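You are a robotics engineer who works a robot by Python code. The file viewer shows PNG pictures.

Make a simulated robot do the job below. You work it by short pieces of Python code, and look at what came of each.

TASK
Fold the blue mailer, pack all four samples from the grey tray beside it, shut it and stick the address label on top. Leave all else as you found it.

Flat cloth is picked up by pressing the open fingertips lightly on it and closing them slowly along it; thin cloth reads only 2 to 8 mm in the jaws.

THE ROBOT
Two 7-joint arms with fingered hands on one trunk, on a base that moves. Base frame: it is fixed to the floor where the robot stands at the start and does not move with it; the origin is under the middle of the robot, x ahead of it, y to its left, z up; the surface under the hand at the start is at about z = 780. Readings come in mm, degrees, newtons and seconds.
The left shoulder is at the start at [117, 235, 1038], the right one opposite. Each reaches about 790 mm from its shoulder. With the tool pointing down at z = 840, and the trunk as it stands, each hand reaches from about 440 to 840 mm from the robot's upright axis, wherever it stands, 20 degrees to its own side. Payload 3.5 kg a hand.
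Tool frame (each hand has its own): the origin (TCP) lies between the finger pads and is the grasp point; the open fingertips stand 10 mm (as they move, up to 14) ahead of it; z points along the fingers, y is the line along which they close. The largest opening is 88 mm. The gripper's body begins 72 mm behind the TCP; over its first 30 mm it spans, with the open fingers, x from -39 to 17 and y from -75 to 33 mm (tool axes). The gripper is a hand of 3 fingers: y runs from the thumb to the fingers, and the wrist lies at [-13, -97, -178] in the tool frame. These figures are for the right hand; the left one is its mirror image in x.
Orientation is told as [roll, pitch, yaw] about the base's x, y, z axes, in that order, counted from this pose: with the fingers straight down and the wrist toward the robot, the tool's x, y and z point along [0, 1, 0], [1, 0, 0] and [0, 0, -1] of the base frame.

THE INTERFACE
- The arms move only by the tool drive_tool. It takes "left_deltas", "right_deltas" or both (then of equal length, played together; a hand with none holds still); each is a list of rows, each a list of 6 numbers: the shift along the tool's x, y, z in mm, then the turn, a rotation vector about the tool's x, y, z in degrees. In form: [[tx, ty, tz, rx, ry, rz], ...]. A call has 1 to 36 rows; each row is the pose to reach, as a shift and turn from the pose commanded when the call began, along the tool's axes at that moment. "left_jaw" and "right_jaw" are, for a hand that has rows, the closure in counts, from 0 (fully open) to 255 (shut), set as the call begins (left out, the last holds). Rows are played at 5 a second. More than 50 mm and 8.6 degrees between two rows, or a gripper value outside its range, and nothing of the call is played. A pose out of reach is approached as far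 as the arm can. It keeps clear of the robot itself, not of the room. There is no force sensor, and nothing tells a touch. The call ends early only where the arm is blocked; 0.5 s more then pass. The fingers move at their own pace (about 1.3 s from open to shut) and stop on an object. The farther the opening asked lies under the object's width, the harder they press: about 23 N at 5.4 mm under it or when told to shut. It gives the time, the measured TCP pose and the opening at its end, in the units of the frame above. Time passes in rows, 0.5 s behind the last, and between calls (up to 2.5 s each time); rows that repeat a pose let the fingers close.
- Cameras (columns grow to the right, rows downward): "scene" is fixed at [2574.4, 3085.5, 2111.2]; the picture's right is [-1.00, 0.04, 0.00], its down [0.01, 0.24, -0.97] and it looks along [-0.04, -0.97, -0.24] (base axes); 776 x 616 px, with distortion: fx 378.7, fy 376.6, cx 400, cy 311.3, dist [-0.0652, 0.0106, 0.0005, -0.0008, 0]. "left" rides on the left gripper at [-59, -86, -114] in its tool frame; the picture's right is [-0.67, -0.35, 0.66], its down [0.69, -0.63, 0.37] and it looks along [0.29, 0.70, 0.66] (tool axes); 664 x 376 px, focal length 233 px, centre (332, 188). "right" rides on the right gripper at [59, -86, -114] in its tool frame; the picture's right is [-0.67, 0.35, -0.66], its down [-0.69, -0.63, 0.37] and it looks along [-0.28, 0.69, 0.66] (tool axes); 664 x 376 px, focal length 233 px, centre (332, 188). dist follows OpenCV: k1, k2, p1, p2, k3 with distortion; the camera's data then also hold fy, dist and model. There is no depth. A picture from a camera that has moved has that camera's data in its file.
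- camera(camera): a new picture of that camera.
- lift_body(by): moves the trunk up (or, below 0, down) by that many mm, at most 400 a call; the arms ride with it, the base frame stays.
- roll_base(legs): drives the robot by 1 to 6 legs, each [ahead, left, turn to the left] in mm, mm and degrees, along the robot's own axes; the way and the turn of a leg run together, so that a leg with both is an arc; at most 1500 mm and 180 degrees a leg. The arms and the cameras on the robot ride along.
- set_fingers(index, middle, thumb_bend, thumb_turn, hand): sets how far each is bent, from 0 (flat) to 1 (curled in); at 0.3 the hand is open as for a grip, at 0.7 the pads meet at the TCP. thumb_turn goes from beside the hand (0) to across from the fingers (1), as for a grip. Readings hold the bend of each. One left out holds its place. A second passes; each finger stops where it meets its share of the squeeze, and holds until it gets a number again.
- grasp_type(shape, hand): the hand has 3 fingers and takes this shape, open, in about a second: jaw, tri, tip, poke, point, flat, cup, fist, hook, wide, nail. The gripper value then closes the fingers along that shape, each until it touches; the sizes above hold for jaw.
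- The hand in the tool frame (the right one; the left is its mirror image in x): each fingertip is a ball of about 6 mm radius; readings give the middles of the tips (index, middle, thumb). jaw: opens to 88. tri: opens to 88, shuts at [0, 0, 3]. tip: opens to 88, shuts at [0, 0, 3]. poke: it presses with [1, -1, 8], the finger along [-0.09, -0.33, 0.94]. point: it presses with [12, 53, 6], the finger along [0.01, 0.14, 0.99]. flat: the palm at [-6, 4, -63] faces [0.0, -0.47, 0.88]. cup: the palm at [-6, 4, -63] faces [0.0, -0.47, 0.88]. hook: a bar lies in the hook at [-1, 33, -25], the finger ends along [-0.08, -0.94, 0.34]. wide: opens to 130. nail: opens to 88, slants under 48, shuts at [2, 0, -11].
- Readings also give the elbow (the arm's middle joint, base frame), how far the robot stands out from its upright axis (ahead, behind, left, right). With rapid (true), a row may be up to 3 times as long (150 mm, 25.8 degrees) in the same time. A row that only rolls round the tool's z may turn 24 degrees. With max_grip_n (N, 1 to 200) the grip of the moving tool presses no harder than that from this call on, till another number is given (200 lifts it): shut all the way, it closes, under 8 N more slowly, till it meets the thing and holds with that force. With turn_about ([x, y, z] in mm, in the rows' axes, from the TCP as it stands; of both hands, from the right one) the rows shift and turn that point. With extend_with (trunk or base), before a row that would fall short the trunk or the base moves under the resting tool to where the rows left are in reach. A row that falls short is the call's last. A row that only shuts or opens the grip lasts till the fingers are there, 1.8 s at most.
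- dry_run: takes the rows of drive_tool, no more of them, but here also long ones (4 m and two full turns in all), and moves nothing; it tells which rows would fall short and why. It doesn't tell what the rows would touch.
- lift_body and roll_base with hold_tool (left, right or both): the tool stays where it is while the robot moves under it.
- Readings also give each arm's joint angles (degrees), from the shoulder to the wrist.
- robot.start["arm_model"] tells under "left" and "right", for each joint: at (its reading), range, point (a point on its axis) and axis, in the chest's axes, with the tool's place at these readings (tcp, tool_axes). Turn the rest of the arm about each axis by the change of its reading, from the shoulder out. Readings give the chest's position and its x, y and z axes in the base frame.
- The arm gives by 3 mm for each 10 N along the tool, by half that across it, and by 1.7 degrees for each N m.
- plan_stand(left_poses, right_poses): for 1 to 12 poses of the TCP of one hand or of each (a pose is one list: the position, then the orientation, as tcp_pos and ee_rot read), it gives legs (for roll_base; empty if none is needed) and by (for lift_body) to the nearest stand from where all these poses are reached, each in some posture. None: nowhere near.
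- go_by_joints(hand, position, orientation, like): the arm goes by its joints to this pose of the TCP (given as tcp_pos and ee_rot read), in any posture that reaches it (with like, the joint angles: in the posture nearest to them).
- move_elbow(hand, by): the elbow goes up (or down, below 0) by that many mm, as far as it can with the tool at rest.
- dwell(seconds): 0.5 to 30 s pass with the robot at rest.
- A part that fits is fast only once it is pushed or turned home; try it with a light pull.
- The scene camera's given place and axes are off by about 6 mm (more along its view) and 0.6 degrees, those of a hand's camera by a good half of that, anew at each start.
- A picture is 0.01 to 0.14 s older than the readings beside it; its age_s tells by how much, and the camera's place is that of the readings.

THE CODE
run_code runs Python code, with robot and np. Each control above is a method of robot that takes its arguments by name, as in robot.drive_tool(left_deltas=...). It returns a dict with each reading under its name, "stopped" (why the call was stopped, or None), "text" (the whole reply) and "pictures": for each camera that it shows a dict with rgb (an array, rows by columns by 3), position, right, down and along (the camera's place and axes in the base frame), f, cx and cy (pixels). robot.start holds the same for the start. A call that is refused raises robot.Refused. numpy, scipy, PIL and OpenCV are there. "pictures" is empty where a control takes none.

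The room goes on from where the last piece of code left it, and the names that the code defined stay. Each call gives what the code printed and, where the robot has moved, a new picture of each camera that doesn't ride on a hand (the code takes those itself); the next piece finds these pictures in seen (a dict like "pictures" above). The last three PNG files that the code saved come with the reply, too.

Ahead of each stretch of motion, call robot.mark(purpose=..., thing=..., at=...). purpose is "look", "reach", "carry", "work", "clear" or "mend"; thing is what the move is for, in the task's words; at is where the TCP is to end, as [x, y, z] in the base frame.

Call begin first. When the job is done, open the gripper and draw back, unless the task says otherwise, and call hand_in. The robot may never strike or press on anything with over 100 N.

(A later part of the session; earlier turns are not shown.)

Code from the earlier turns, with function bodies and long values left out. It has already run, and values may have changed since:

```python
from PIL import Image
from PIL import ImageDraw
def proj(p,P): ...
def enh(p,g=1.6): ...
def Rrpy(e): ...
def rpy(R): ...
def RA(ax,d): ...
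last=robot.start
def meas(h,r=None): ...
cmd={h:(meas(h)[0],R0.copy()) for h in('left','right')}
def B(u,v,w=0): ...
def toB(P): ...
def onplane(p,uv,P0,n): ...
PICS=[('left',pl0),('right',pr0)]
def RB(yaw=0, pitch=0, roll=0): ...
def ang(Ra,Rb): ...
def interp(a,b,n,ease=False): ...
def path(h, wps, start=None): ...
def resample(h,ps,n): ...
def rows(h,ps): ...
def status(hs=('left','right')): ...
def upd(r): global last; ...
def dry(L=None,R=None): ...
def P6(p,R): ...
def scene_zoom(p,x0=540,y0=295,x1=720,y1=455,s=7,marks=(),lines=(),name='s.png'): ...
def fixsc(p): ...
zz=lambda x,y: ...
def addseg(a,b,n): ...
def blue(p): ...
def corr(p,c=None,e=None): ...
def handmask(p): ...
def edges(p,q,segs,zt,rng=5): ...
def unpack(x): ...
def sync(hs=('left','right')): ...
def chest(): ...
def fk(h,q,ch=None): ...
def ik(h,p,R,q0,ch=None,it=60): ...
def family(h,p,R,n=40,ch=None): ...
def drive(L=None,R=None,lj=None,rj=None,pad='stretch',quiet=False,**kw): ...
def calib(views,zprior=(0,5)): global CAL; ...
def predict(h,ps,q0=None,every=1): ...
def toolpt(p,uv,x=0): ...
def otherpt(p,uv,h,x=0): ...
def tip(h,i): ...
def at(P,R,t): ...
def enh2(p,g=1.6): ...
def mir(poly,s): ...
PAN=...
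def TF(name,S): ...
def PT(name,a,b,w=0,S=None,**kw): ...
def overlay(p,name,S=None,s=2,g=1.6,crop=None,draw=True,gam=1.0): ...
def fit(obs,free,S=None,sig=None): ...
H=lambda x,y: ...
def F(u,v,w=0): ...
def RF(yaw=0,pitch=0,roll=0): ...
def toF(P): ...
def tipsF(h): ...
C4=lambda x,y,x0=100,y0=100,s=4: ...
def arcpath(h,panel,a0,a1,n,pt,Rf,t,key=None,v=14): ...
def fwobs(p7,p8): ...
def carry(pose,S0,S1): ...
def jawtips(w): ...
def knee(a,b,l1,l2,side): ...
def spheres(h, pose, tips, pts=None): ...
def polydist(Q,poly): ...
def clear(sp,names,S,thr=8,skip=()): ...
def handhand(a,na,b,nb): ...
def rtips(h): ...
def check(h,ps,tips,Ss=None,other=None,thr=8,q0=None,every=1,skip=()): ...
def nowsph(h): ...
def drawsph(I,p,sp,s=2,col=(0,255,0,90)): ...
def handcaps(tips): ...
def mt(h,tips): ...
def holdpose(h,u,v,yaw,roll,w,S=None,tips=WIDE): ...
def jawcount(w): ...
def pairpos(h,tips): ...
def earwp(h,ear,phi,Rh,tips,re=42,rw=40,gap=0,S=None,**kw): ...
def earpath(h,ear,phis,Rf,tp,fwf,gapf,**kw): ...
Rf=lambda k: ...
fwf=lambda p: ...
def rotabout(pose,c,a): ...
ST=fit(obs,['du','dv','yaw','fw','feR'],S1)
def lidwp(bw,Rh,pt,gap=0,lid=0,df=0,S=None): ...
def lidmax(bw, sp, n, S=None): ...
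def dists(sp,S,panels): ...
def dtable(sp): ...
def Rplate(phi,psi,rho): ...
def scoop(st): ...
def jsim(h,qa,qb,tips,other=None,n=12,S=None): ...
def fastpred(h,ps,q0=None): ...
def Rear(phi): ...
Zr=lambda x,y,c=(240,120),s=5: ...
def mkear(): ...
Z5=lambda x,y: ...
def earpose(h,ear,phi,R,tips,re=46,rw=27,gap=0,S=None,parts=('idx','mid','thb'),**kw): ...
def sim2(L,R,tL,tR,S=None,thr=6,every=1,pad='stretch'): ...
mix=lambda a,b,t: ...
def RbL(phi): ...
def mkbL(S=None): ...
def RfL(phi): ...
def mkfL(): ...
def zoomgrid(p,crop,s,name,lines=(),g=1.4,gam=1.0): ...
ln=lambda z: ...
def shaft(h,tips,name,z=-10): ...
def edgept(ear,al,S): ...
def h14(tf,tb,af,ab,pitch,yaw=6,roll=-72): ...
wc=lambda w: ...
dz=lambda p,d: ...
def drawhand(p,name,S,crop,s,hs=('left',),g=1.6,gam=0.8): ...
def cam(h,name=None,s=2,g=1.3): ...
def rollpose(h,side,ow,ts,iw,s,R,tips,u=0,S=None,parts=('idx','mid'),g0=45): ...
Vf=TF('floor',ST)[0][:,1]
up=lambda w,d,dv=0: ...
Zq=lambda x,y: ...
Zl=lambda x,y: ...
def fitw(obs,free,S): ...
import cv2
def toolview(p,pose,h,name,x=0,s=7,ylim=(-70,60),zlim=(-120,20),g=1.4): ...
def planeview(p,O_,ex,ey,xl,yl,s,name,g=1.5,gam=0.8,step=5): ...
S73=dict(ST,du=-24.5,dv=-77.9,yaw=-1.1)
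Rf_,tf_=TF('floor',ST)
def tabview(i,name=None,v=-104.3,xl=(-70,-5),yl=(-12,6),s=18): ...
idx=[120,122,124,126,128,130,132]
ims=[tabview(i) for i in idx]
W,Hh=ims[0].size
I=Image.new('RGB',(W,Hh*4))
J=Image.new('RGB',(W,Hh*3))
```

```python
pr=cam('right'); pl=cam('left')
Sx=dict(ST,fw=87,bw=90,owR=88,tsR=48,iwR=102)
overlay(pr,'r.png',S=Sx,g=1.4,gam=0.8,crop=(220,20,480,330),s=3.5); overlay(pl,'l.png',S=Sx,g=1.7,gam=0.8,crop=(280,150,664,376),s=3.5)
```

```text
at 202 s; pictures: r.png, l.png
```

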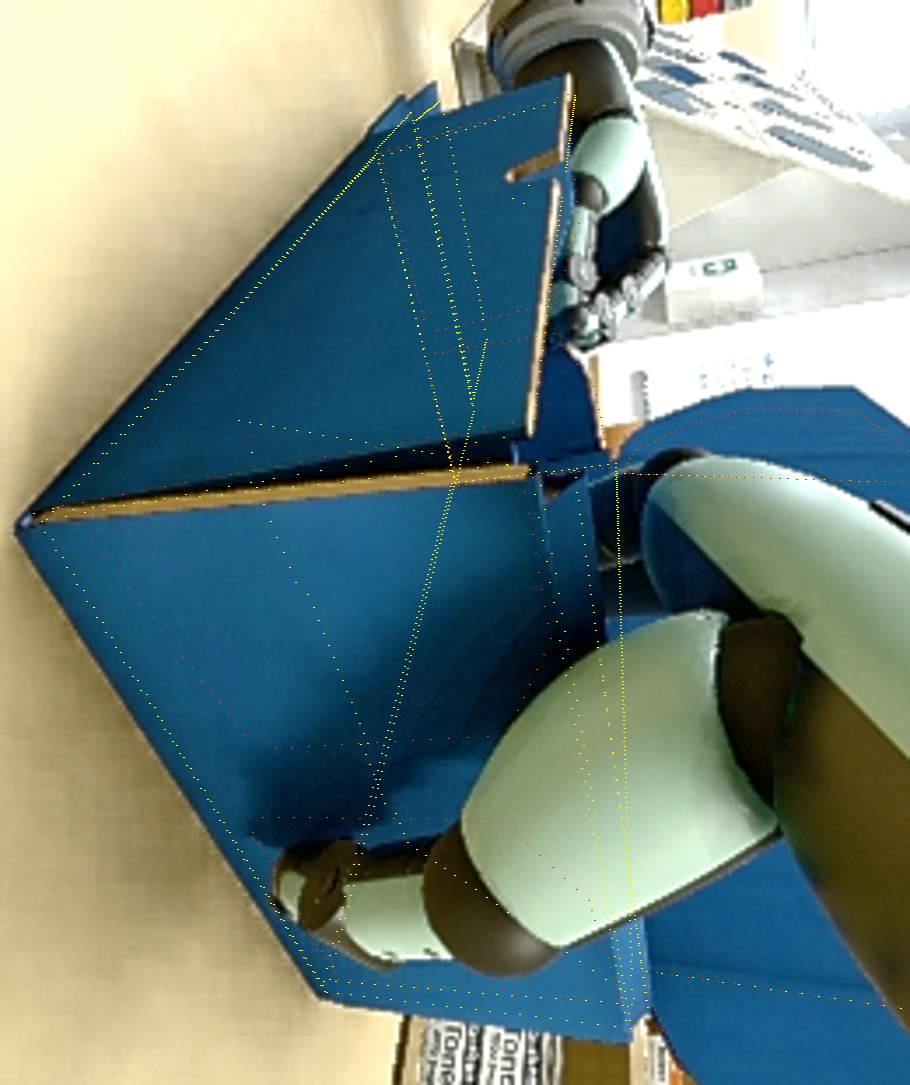

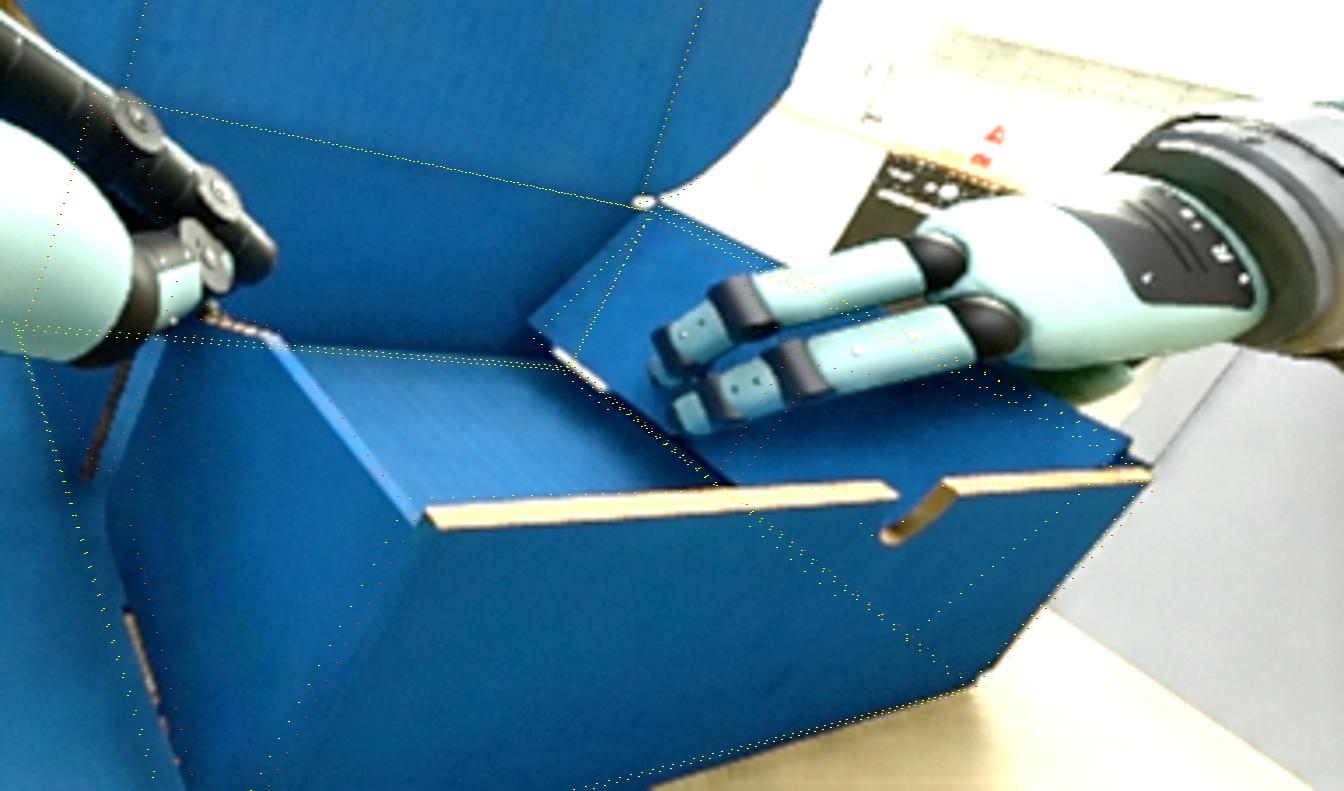

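```python
print(ST)
status()
```

```text
{'floor': 0.0, 'fw': 85.07933013782564, 'bw': 91.2421714160846, 'lid': -10.0, 'tuck': 0.0, 'feL': 95.0, 'beL': 94.0, 'owL': 0.0, 'tsL': 0.0, 'iwL': 0.0, 'dfL': 0.0, 'feR': 98.0, 'beR': 90.0, 'owR': 88.92881379788928, 'tsR': 40.535142256935764, 'iwR': 121.88365220622282, 'dfR': 0.0, 'du': -24.598655135074296, 'dv': -76.8965697475574, 'yaw': -1.7059231451046843, 'dw': 0, 'rx': 0, 'ry': 0}
left B [-22.4  22.1  54.8] err(B) [0.7 2.  0.7] aerr [ 0.5 -0.2  0. ] w 0.1 tips [[-23.1, 17.6, 59.6], [-26.3, 25.6, 45.8], [-19.1, 23.8, 56.2]] q [83.0, 77.0, -55.0, 108.0, 121.0, -2.0, 30.0] elb [362.0, 472.0, 870.0]
right B [ -25.1 -173.    29.3] err(B) [-0.7  1.4  2.3] aerr [-0.1 -0.3 -0. ] w 38.9 tips [[-26.6, -147.0, 28.4], [-15.6, -150.0, 35.2], [-25.1, -197.4, 24.0]] q [74.0, 45.0, -12.0, 115.0, 93.0, -96.0, -1.0] elb [406.0, -382.0, 759.0]
at 202 s; pictures: none, as the robot has not moved
```

```python
pl=cam('left'); pr=cam('right'); ps=robot.camera(camera='scene')['pictures']['scene']
overlay(pl,'l.png',draw=False,s=2,g=1.6,gam=0.8); overlay(pr,'r.png',draw=False,s=2,g=1.6,gam=0.8)
uv=proj(ps,F(0,0,30))[0]; print(uv)
x,y=int(uv[0]),int(uv[1]); Image.fromarray(ps['rgb'][y-50:y+50,x-70:x+70]).resize((1120,800),Image.BICUBIC).save('s.png')
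for k,v in PAN.items(): print(k,v)
```

```text
[595.6087521  364.91254113]
floor (None, None, None, [(-66, -111), (-66, 111), (66, 111), (66, -111)])
fw ('floor', (-66, 0), (0, 1), [(-66, 109), (-134, 109), (-134, 11), (-126, 7), (-123, 0), (-126, -7), (-134, -11), (-134, -109), (-66, -109)])
bw ('floor', (66, 0), (0, -1), [(66, 109), (135, 109), (135, -109), (66, -109)])
lid ('bw', (135, 0), (0, -1), [(135, 101.5), (264, 101.5), (264, -101.5), (135, -101.5)])
tuck ('lid', (264, 0), (0, -1), [(264, 97), (305, 97), (317, 92), (322, 82), (322, -82), (317, -92), (305, -97), (264, -97)])
feL ('fw', (0, 109), (1, 0), [(-69, 109), (-69, 166), (-73, 171), (-117, 171), (-129, 147), (-132, 109)])
beL ('bw', (0, 109), (1, 0), [(69, 109), (69, 166), (73, 171), (118, 171), (130, 147), (133, 109)])
owL ('floor', (0, 111.5), (1, 0), [(-67, 111.5), (-67, 180), (67, 180), (67, 111.5)])
tsL ('owL', (0, 180), (1, 0), [(-63, 180), (-63, 186), (63, 186), (63, 180)])
iwL ('tsL', (0, 186), (1, 0), [(-63, 186), (-60, 253), (-48, 253), (-46, 256), (-24, 256), (-22, 253), (22, 253), (24, 256), (46, 256), (48, 253), (60, 253), (63, 186)])
dfL ('lid', (0, 101.5), (1, 0), [(137, 101.5), (143, 121), (163, 141), (192, 160), (236, 160), (255, 101.5)])
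feR ('fw', (0, -109), (-1, 0), [(-69, -109), (-69, -166), (-73, -171), (-117, -171), (-129, -147), (-132, -109)])
beR ('bw', (0, -109), (-1, 0), [(69, -109), (69, -166), (73, -171), (118, -171), (130, -147), (133, -109)])
owR ('floor', (0, -111.5), (-1, 0), [(-67, -111.5), (-67, -180), (67, -180), (67, -111.5)])
tsR ('owR', (0, -180), (-1, 0), [(-63, -180), (-63, -186), (63, -186), (63, -180)])
iwR ('tsR', (0, -186), (-1, 0), [(-63, -186), (-60, -253), (-48, -253), (-46, -256), (-24, -256), (-22, -253), (22, -253), (24, -256), (46, -256), (48, -253), (60, -253), (63, -186)])
dfR ('lid', (0, -101.5), (-1, 0), [(137, -101.5), (143, -121), (163, -141), (192, -160), (236, -160), (255, -101.5)])
at 202 s; pictures: l.png, r.png, s.png
```

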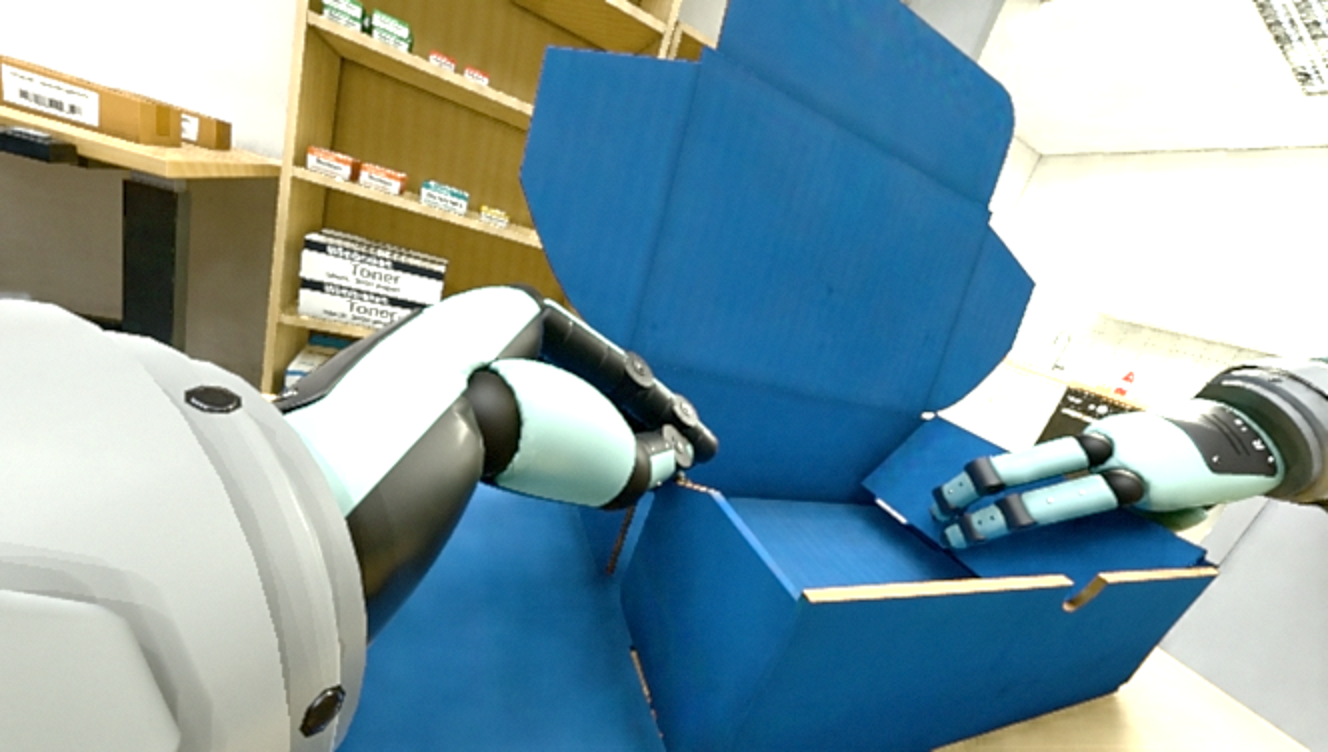

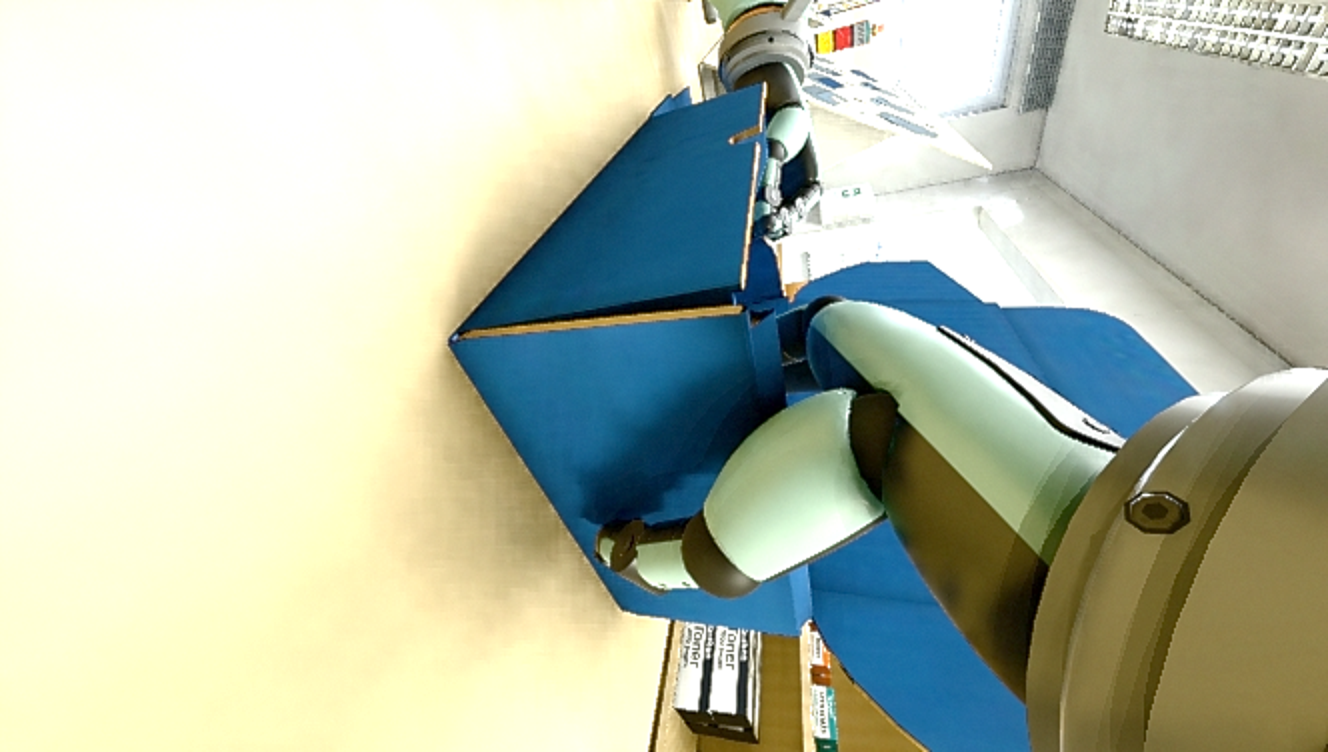

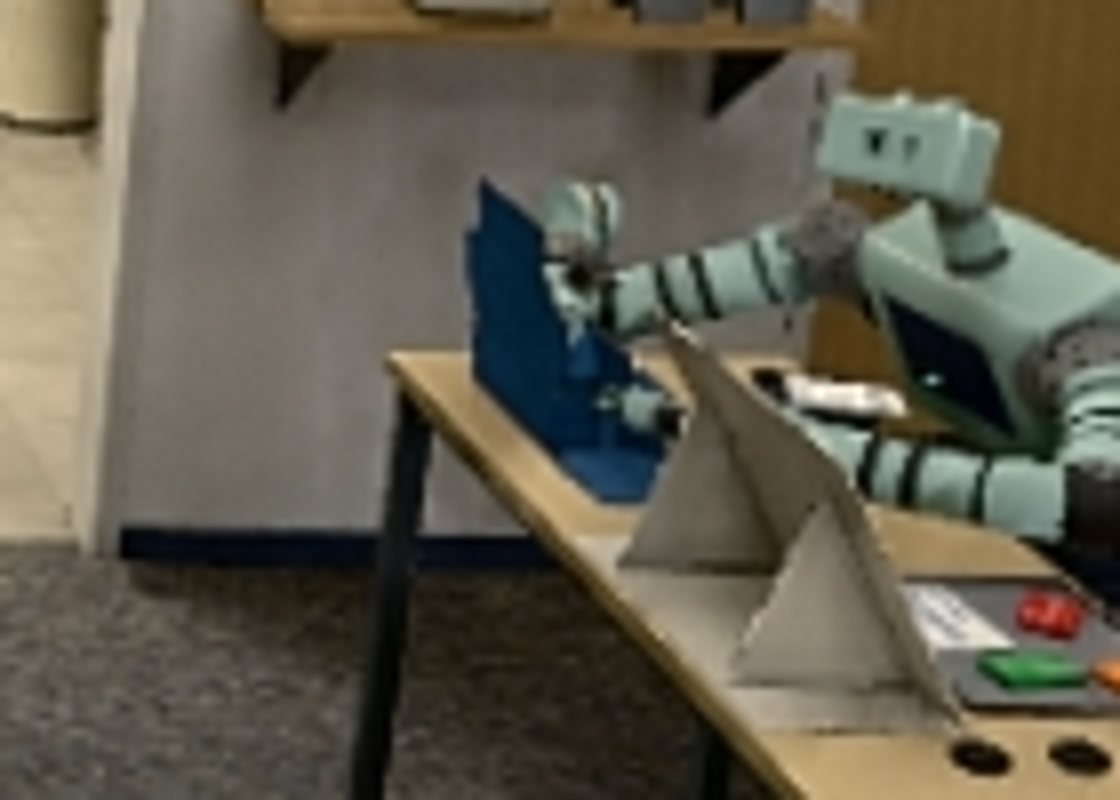

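```python
S1=dict(ST,fw=86.5,bw=90,owR=88,tsR=48,iwR=102)
drawhand(pl,'l.png',S1,(270,170,400,300),8)
overlay(pl,'l2.png',S=S1,crop=(270,170,400,300),s=8,draw=False,g=1.8,gam=0.7)
overlay(pr,'r.png',S=S1,crop=(340,20,440,180),s=7,draw=False,g=1.8,gam=0.7)
print(tipsF('left'))
sp,nm=spheres('left',meas('left'),rtips('left'))
for n in ('idx','mid','thb'):
    print(n,[toF(s[:3]).tolist() for s in sp[nm==n][-7:]])
print(clear(sp,nm,S1))
print(PT('feL',-129,147,S=S1), toF(PT('feL',-129,147,S=S1)),toF(PT('feL',-117,171,S=S1)),toF(PT('beL',130,147,S=S1)),toF(PT('beL',118,171,S=S1)))
```

```text
[[-1.3, 94.5, 59.6], [-4.8, 102.4, 45.8], [2.5, 100.8, 56.2]]
idx [[7.0, 116.6, 71.8], [5.6, 112.9, 69.8], [4.2, 109.3, 67.7], [2.8, 105.6, 65.7], [1.4, 101.9, 63.7], [0.1, 98.2, 61.7], [-1.3, 94.5, 59.6]]
mid [[9.8, 123.3, 56.2], [7.3, 119.8, 54.4], [4.9, 116.3, 52.7], [2.5, 112.9, 51.0], [0.1, 109.4, 49.3], [-2.3, 105.9, 47.6], [-4.8, 102.4, 45.8]]
thb [[-16.6, 111.4, 56.4], [-14.6, 107.7, 55.3], [-14.6, 107.7, 55.3], [-10.3, 106.0, 55.5], [-6.1, 104.3, 55.8], [-1.8, 102.5, 56.0], [2.5, 100.8, 56.2]]
{'thb-feL': -6.0, 'idx-feL': 4.7, 'mid-feL': -5.0, 'thb-beL': -0.8, 'idx-beL': 5.4, 'mid-beL': -1.3}
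[634.90085052 102.88850206 846.18818836] [-32.1 104.7  64.2] [ -7.6 102.6  53.7] [ 28.2 105.4  63. ] [  4.2 103.7  51. ]
at 202 s; pictures: l.png, l2.png, r.png
```

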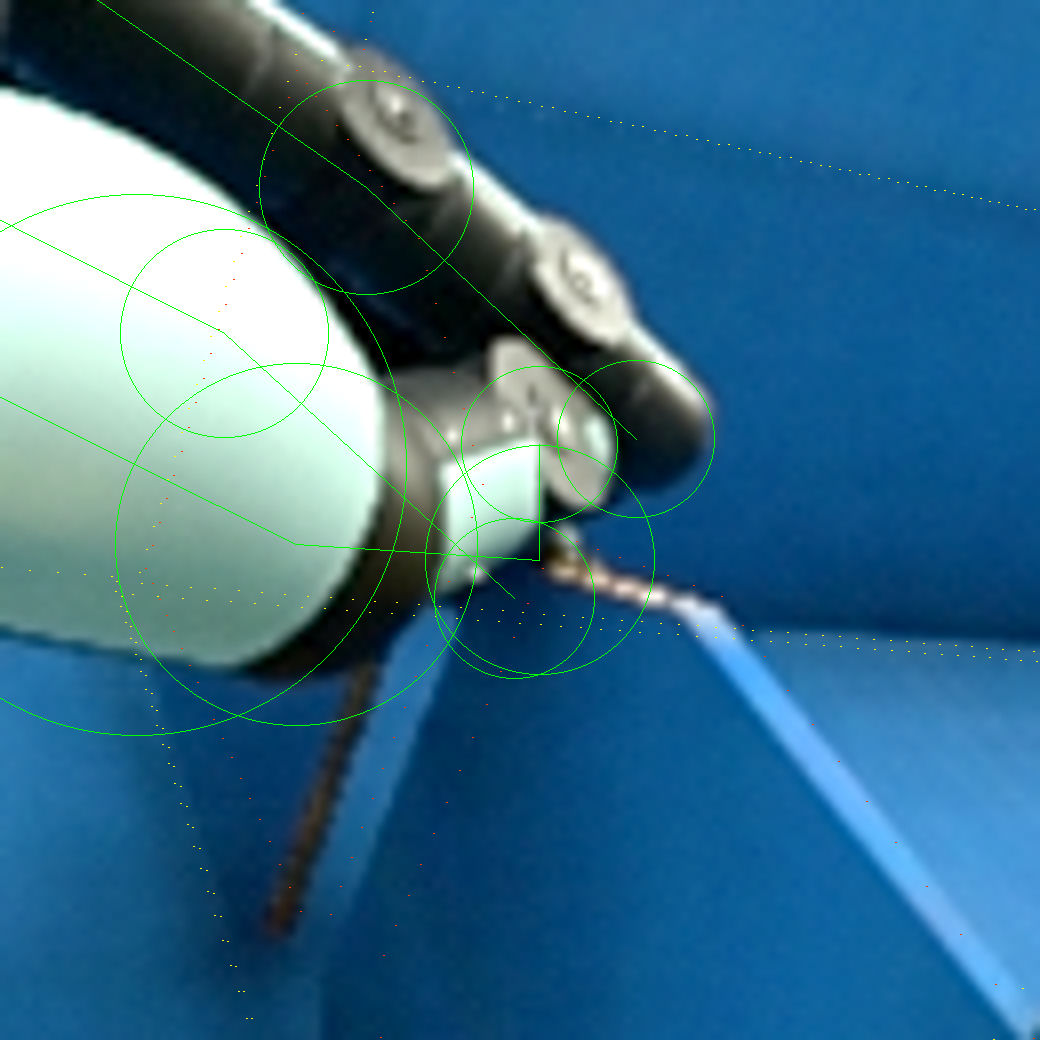

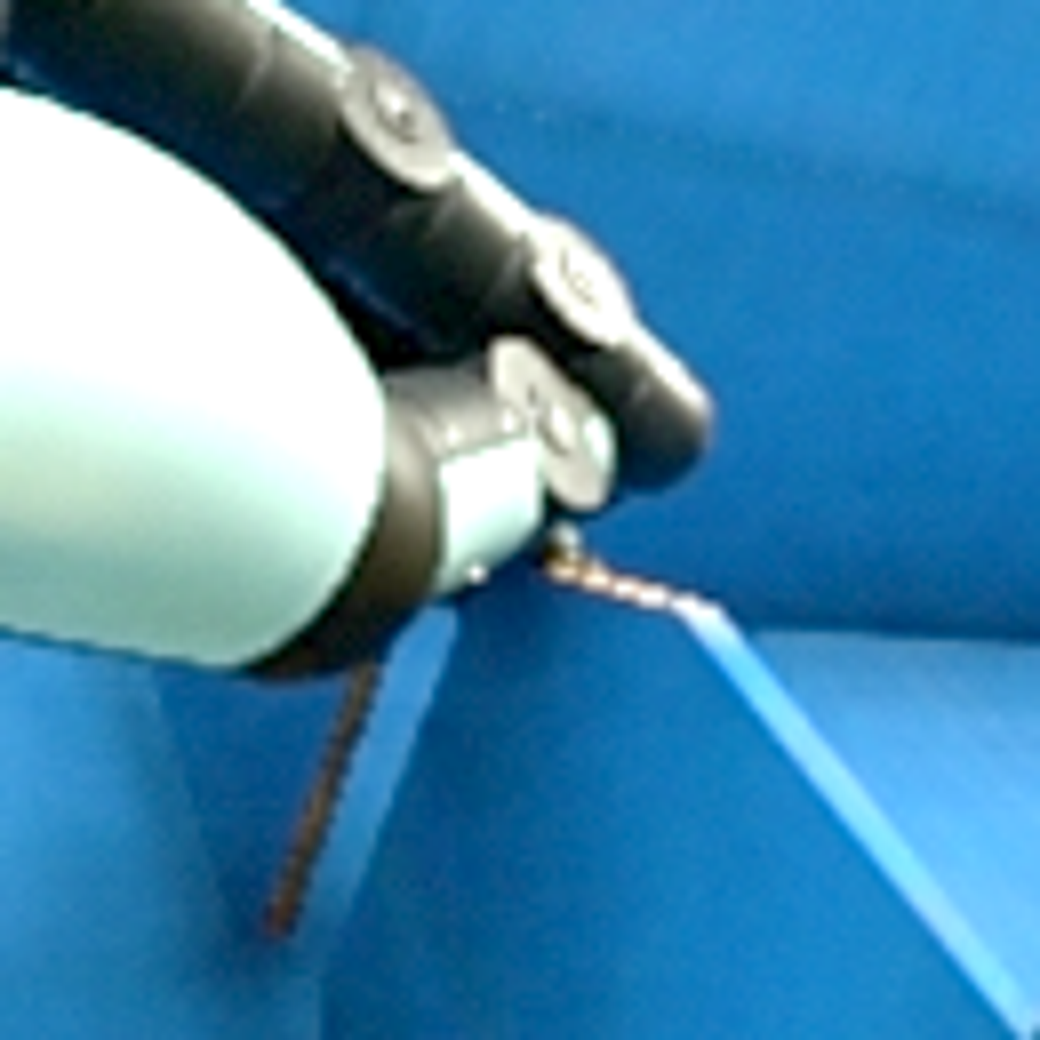

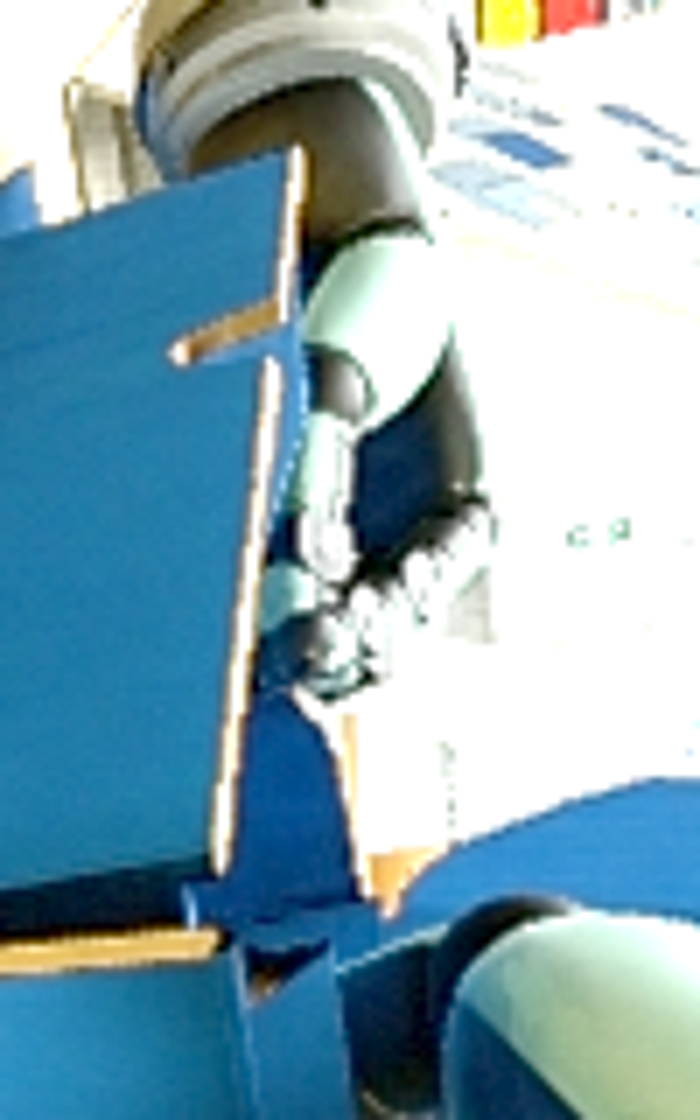

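```python
def widetips(w):
    # approx: interpolate from readings
    k=w/130.
    y=6+65*k; z=np.interp(y,[6,30,50,71],[3,3,1.5,-12])
    return [[5.2,y,z],[-8.9,y+.5,z+.5],[0,-y-.5,z-1.5]]
Sg=dict(ST,fw=91,bw=91,feL=96,beL=94,owR=88,tsR=48,iwR=102)
def seat(w,pitch,yaw=6,roll=-72,S=Sg,zc=-13):
    R=RF(yaw,pitch,roll); tp=widetips(w)
    a=R@shaft('left',tp,'thb',zc); b=R@shaft('left',tp,'mid',zc)
    p=F(0,106,70)-(a+b)/2
    sp,nm=spheres('left',(p,R),tp); d=dists(sp,S,['feL','beL'])
    print(w,pitch,'tcp',toF(p),'thumb',toF(p+a),'mid',toF(p+b),{k:[(n,round(float(d[k][nm==n].min()),1)) for n in('thb','mid','idx')] for k in d})
    return (p,R),tp
for w in (46,54):
    for pt in (6,8,10,12): P,tp=seat(w,pt)
P,tp=seat(50,9)
L=path('left',[(cmd['left'][0]+[0,0,18],None,20),(P[0]+[0,0,9],P[1],10),(P[0],P[1],4)])
check('left',L,tp,Sg,thr=3)
print(last['left_bend'],last['right_bend'])
```

```text
46 6 tcp [ 2.4 92.4 70.3] thumb [-37.4 100.5  70.9] mid [ 37.4 111.5  69.1] {'feL': [('thb', 0.5), ('mid', 32.3), ('idx', 38.7)], 'beL': [('thb', 30.6), ('mid', -2.8), ('idx', 12.0)]}
46 8 tcp [ 2.4 92.4 70.4] thumb [-37.4 100.5  69.6] mid [ 37.4 111.5  70.4] {'feL': [('thb', -0.7), ('mid', 32.9), ('idx', 39.2)], 'beL': [('thb', 30.1), ('mid', -1.7), ('idx', 13.0)]}
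46 10 tcp [ 2.4 92.4 70.4] thumb [-37.4 100.5  68.3] mid [ 37.4 111.5  71.7] {'feL': [('thb', -1.8), ('mid', 33.5), ('idx', 39.6)], 'beL': [('thb', 29.6), ('mid', -0.7), ('idx', 14.1)]}
46 12 tcp [ 2.4 92.4 70.4] thumb [-37.3 100.5  67. ] mid [ 37.3 111.5  73. ] {'feL': [('thb', -2.9), ('mid', 34.0), ('idx', 40.0)], 'beL': [('thb', 29.0), ('mid', 0.4), ('idx', 15.1)]}
54 6 tcp [ 2.2 92.4 70.3] thumb [-40.  100.2  70.6] mid [ 40.  111.8  69.4] {'feL': [('thb', 0.1), ('mid', 35.8), ('idx', 41.8)], 'beL': [('thb', 33.9), ('mid', -3.1), ('idx', 11.9)]}
54 8 tcp [ 2.2 92.4 70.4] thumb [-40.  100.2  69.2] mid [ 40.  111.8  70.8] {'feL': [('thb', -1.1), ('mid', 36.4), ('idx', 42.2)], 'beL': [('thb', 33.4), ('mid', -1.8), ('idx', 13.1)]}
54 10 tcp [ 2.2 92.4 70.4] thumb [-39.9 100.2  67.8] mid [ 39.9 111.8  72.2] {'feL': [('thb', -2.3), ('mid', 37.0), ('idx', 42.7)], 'beL': [('thb', 32.8), ('mid', -0.4), ('idx', 14.3)]}
54 12 tcp [ 2.2 92.4 70.4] thumb [-39.8 100.2  66.4] mid [ 39.8 111.8  73.6] {'feL': [('thb', -3.5), ('mid', 37.6), ('idx', 43.1)], 'beL': [('thb', 32.2), ('mid', 0.8), ('idx', 15.4)]}
50 9 tcp [ 2.3 92.4 70.4] thumb [-38.7 100.3  68.7] mid [ 38.7 111.7  71.3] {'feL': [('thb', -1.5), ('mid', 34.9), ('idx', 40.9)], 'beL': [('thb', 31.4), ('mid', -1.3), ('idx', 13.6)]}
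0 [86, 77, -57, 108, 122, -2, 32]  ez 880 {'thb-feL': -6.6} 
1 [96, 79, -65, 106, 128, -7, 38]  ez 907 {} 
2 [95, 78, -65, 106, 128, -7, 38]  ez 904 {} 
3 [95, 78, -65, 106, 127, -7, 38]  ez 902 {'thb-feL': 1.1, 'mid-beL': 1.6} 
4 [94, 78, -64, 106, 127, -6, 37]  ez 899 {'thb-feL': -1.5, 'mid-beL': -1.3} 
[0.71, 0.75, 0.74, 1.0] [0.52, 0.53, 0.51, 1.0]
at 202 s; pictures: none, as the robot has not moved
```

```python
P,tp=seat(42,9,yaw=4,zc=-16)
L1=path('left',[(cmd['left'][0]+[0,0,20],None,12)])
L2=path('left',[(P[0]+[0,0,12],P[1],10)],start=L1[-1]); L2+= [L2[-1]]*1; L2+=path('left',[(P[0]+[0,0,-1.5],P[1],4)],start=L2[-1])
check('left',L1+L2,tp,Sg,thr=3)
robot.mark(purpose='mend',thing='blue mailer: hold front and back walls upright by their ears',at=L2[-1][0].round().tolist())
drive(L=L1,lj=wc(6))
pl=cam('left'); pr=cam('right'); overlay(pl,'l.png',draw=False,s=2,g=1.6,gam=0.8); overlay(pr,'r.png',draw=False,s=2,g=1.6,gam=0.8)
```

```text
42 9 tcp [ 2.7 89.6 69.5] thumb [-38.  101.7  69. ] mid [ 38.  110.3  71. ] {'feL': [('thb', -1.2), ('mid', 32.3), ('idx', 38.6)], 'beL': [('thb', 28.8), ('mid', -1.2), ('idx', 14.2)]}
0 [84, 76, -55, 108, 122, -2, 31]  ez 872 {'thb-feL': -8.2, 'mid-beL': -4.4} 
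1 [87, 78, -57, 108, 122, -2, 32]  ez 882 {'thb-feL': -3.9} 
2 [89, 77, -58, 106, 125, -7, 35]  ez 887 {'thb-feL': 2.9} 
3 [92, 76, -59, 104, 129, -12, 38]  ez 892 {} 
4 [92, 76, -59, 104, 129, -12, 38]  ez 892 {} 
5 [91, 76, -59, 104, 129, -12, 38]  ez 889 {} 
6 [90, 76, -58, 104, 129, -12, 37]  ez 887 {} 
7 [90, 76, -58, 104, 129, -12, 37]  ez 884 {'thb-feL': 0.6, 'mid-beL': 0.6} 
8 [89, 75, -58, 104, 129, -12, 36]  ez 882 {'thb-feL': -2.6, 'mid-beL': -2.7} 
{"left joints allow a turn about the tool's z of": [0.0, 0.0]}
t 203.0
left B [-21.4  20.4  74.1] err(B) [1.7 0.3 0. ] aerr [ 0.5 -0.   0.1] w 5.5 tips [[-13.8, 15.2, 80.4], [-11.3, 21.2, 67.0], [-30.5, 17.3, 70.9]] q [89.0, 79.0, -59.0, 109.0, 122.0, -1.0, 33.0] elb [362.0, 475.0, 889.0]
at 203 s; pictures: scene, l.png, r.png
```

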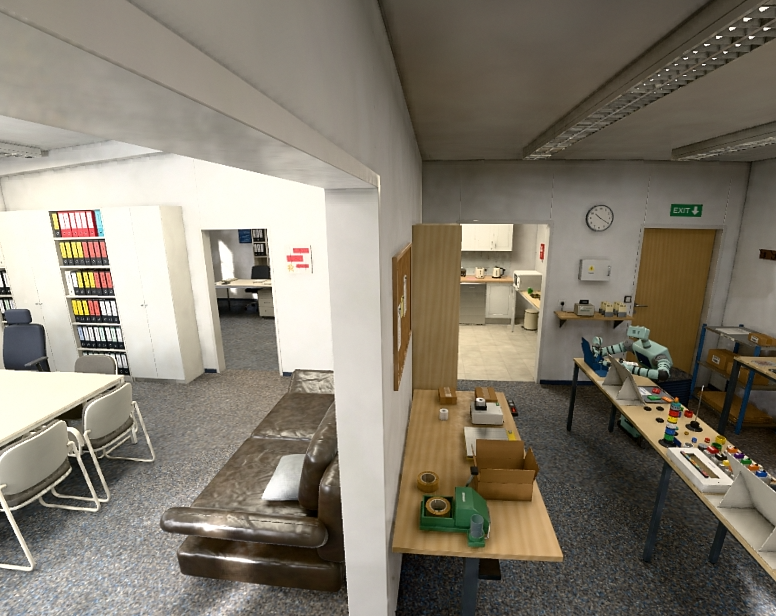

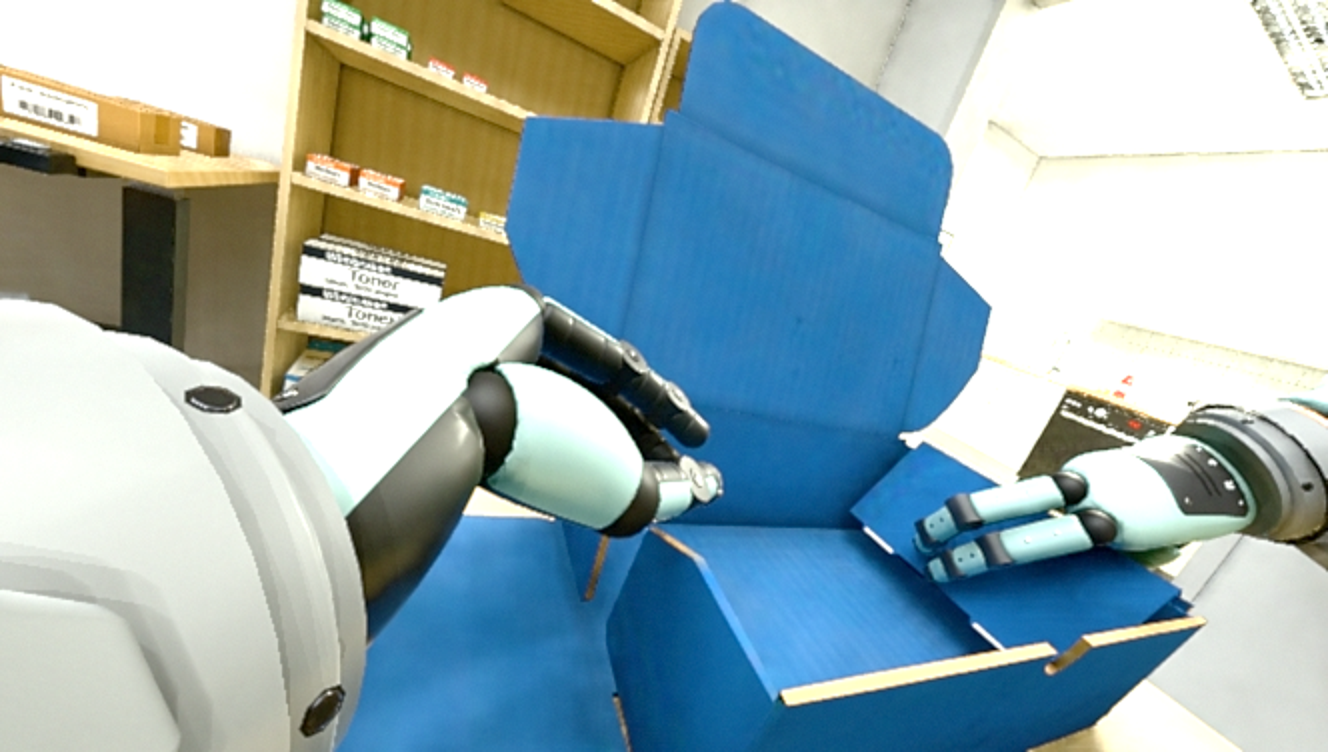

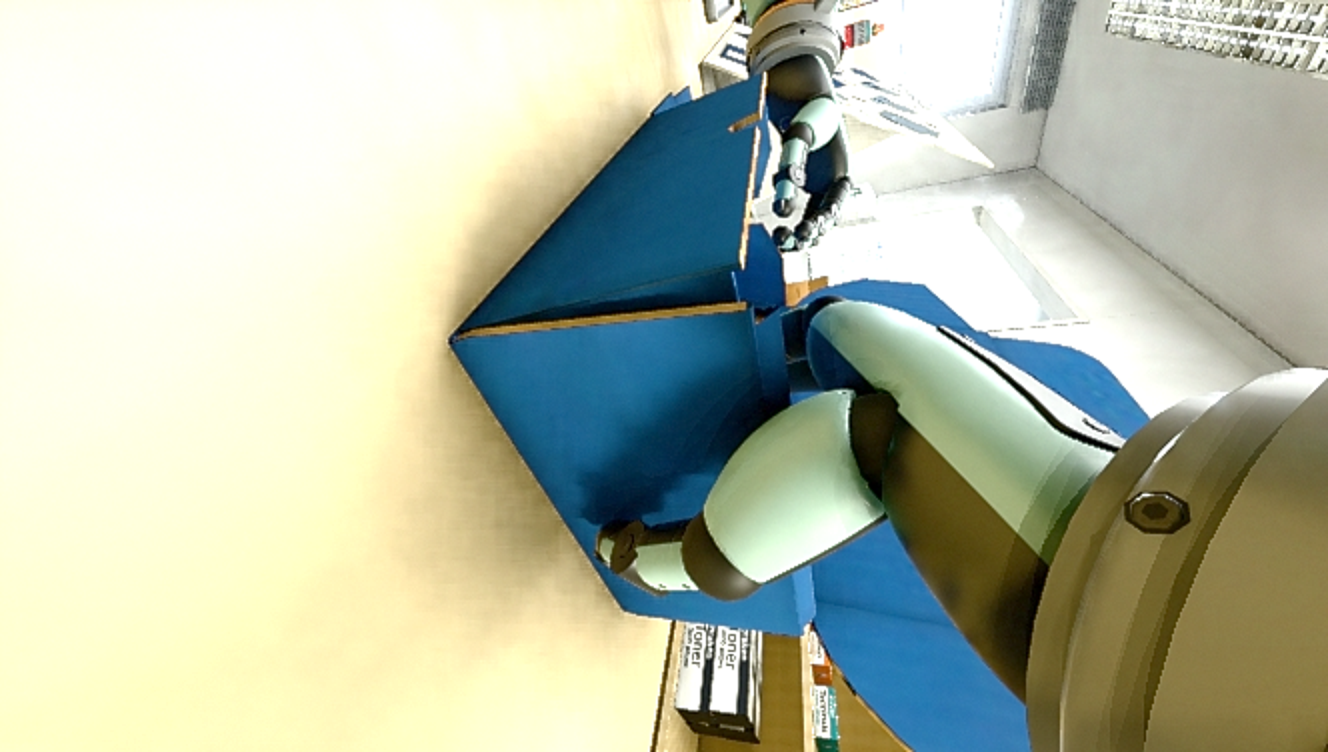

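```python
S2=dict(ST,fw=82,bw=82,feL=98,beL=90,owR=88,tsR=35,iwR=115,lid=-12)
obs=[(pl,H(657,530),'feL',(-117,171,-1)),(pl,H(703,558),'feL',(-129,147,-1)),(pl,H(782,697),'fw',(-134,109,-1)),(pl,H(1203,622),'fw',(-134,-109,-1)),(pl,H(588,598),'beL',(70,168,-1)),(pl,H(1050,668),'fw',(-123,0,-1)),
(pr,H(452,342),'floor',(-67,-112,-2)),(pr,H(744,266),'fw',(-134,-109,-1)),(pr,H(765,75),'fw',(-134,109,-1)),(pr,H(745,306),'owR',(-67,-179,-1)),(pl,H(525,118),'dfL',(236,160,0)),(pl,H(990,307),'dfR',(236,-160,0))]
S2=fitw(obs,['fw','bw','feL','beL','owR','lid','du','dv','yaw'],S2)
overlay(pl,'l.png',S=S2,s=3,g=1.6,gam=0.8,crop=(230,0,630,376))
```

```text
{'fw': 84.5, 'bw': 82.1, 'feL': 93.1, 'beL': 87.0, 'owR': 89.1, 'lid': -5.8, 'du': -25.5, 'dv': -75.3, 'yaw': -0.7} res [ 1.  -1.4 -1.3  0.3  0.3  0.8  1.5  0.1  0.   0.1 -1.4  1.8  0.3 -1.2
 -1.7  2.2  0.8  1.9 -1.1 -0.2  0.7 -1.4 -1.   0.6]
at 203 s; pictures: l.png
```

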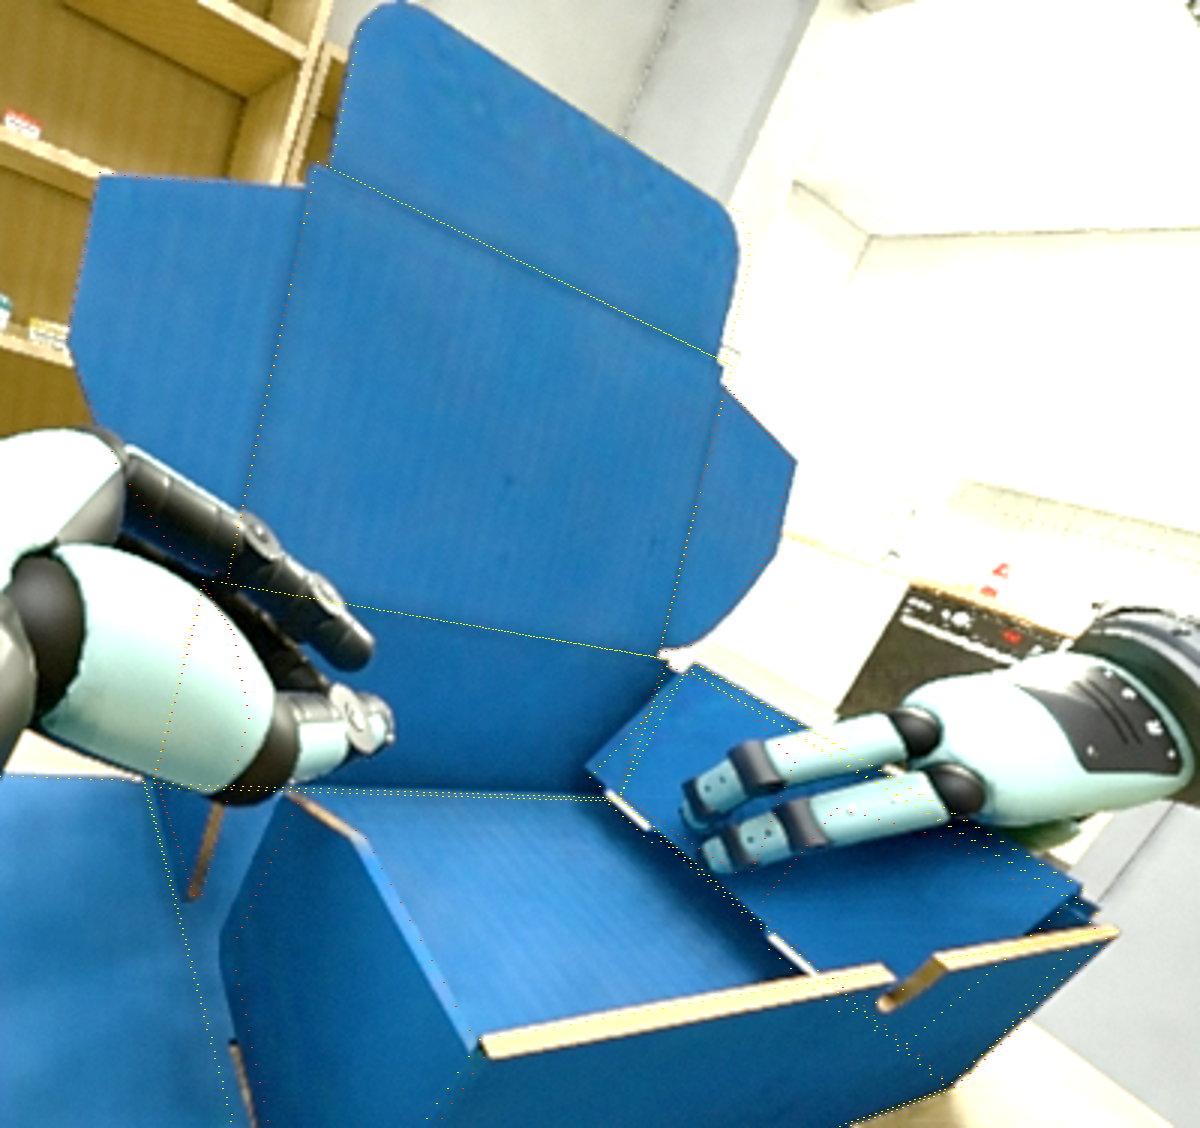

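```python
P=(P[0]+Vf*1.5,P[1])
L2=path('left',[(P[0]+[0,0,12],P[1],10)]); L2+= [L2[-1]]*1; L2+=path('left',[(P[0]+[0,0,-2],P[1],4)],start=L2[-1])
drive(L=L2,lj=wc(42))
pl=cam('left'); pr=cam('right'); overlay(pl,'l.png',draw=False,s=2,g=1.6,gam=0.8); overlay(pr,'r.png',draw=False,s=2,g=1.6,gam=0.8); print(tipsF('left'),last['left_fingertips'])
```

```text
{"left joints allow a turn about the tool's z of": [110.0, -110.0]}
t 204.9
left B [-18.3  15.7  69.8] err(B) [1.  1.7 2.3] aerr [0.1 0.2 0. ] w 41.2 tips [[7.0, 12.2, 77.1], [10.1, 16.7, 65.0], [-44.5, 11.5, 67.1]] q [89.0, 76.0, -57.0, 105.0, 128.0, -12.0, 38.0] elb [371.0, 467.0, 886.0]
[[28.9, 90.0, 77.1], [31.9, 94.6, 65.0], [-22.5, 87.7, 67.1]] [[-4.6, 25.9, 3.3], [8.6, 27.3, 3.0], [-2.3, -26.5, 2.6]]
at 205 s; pictures: scene, l.png, r.png
```

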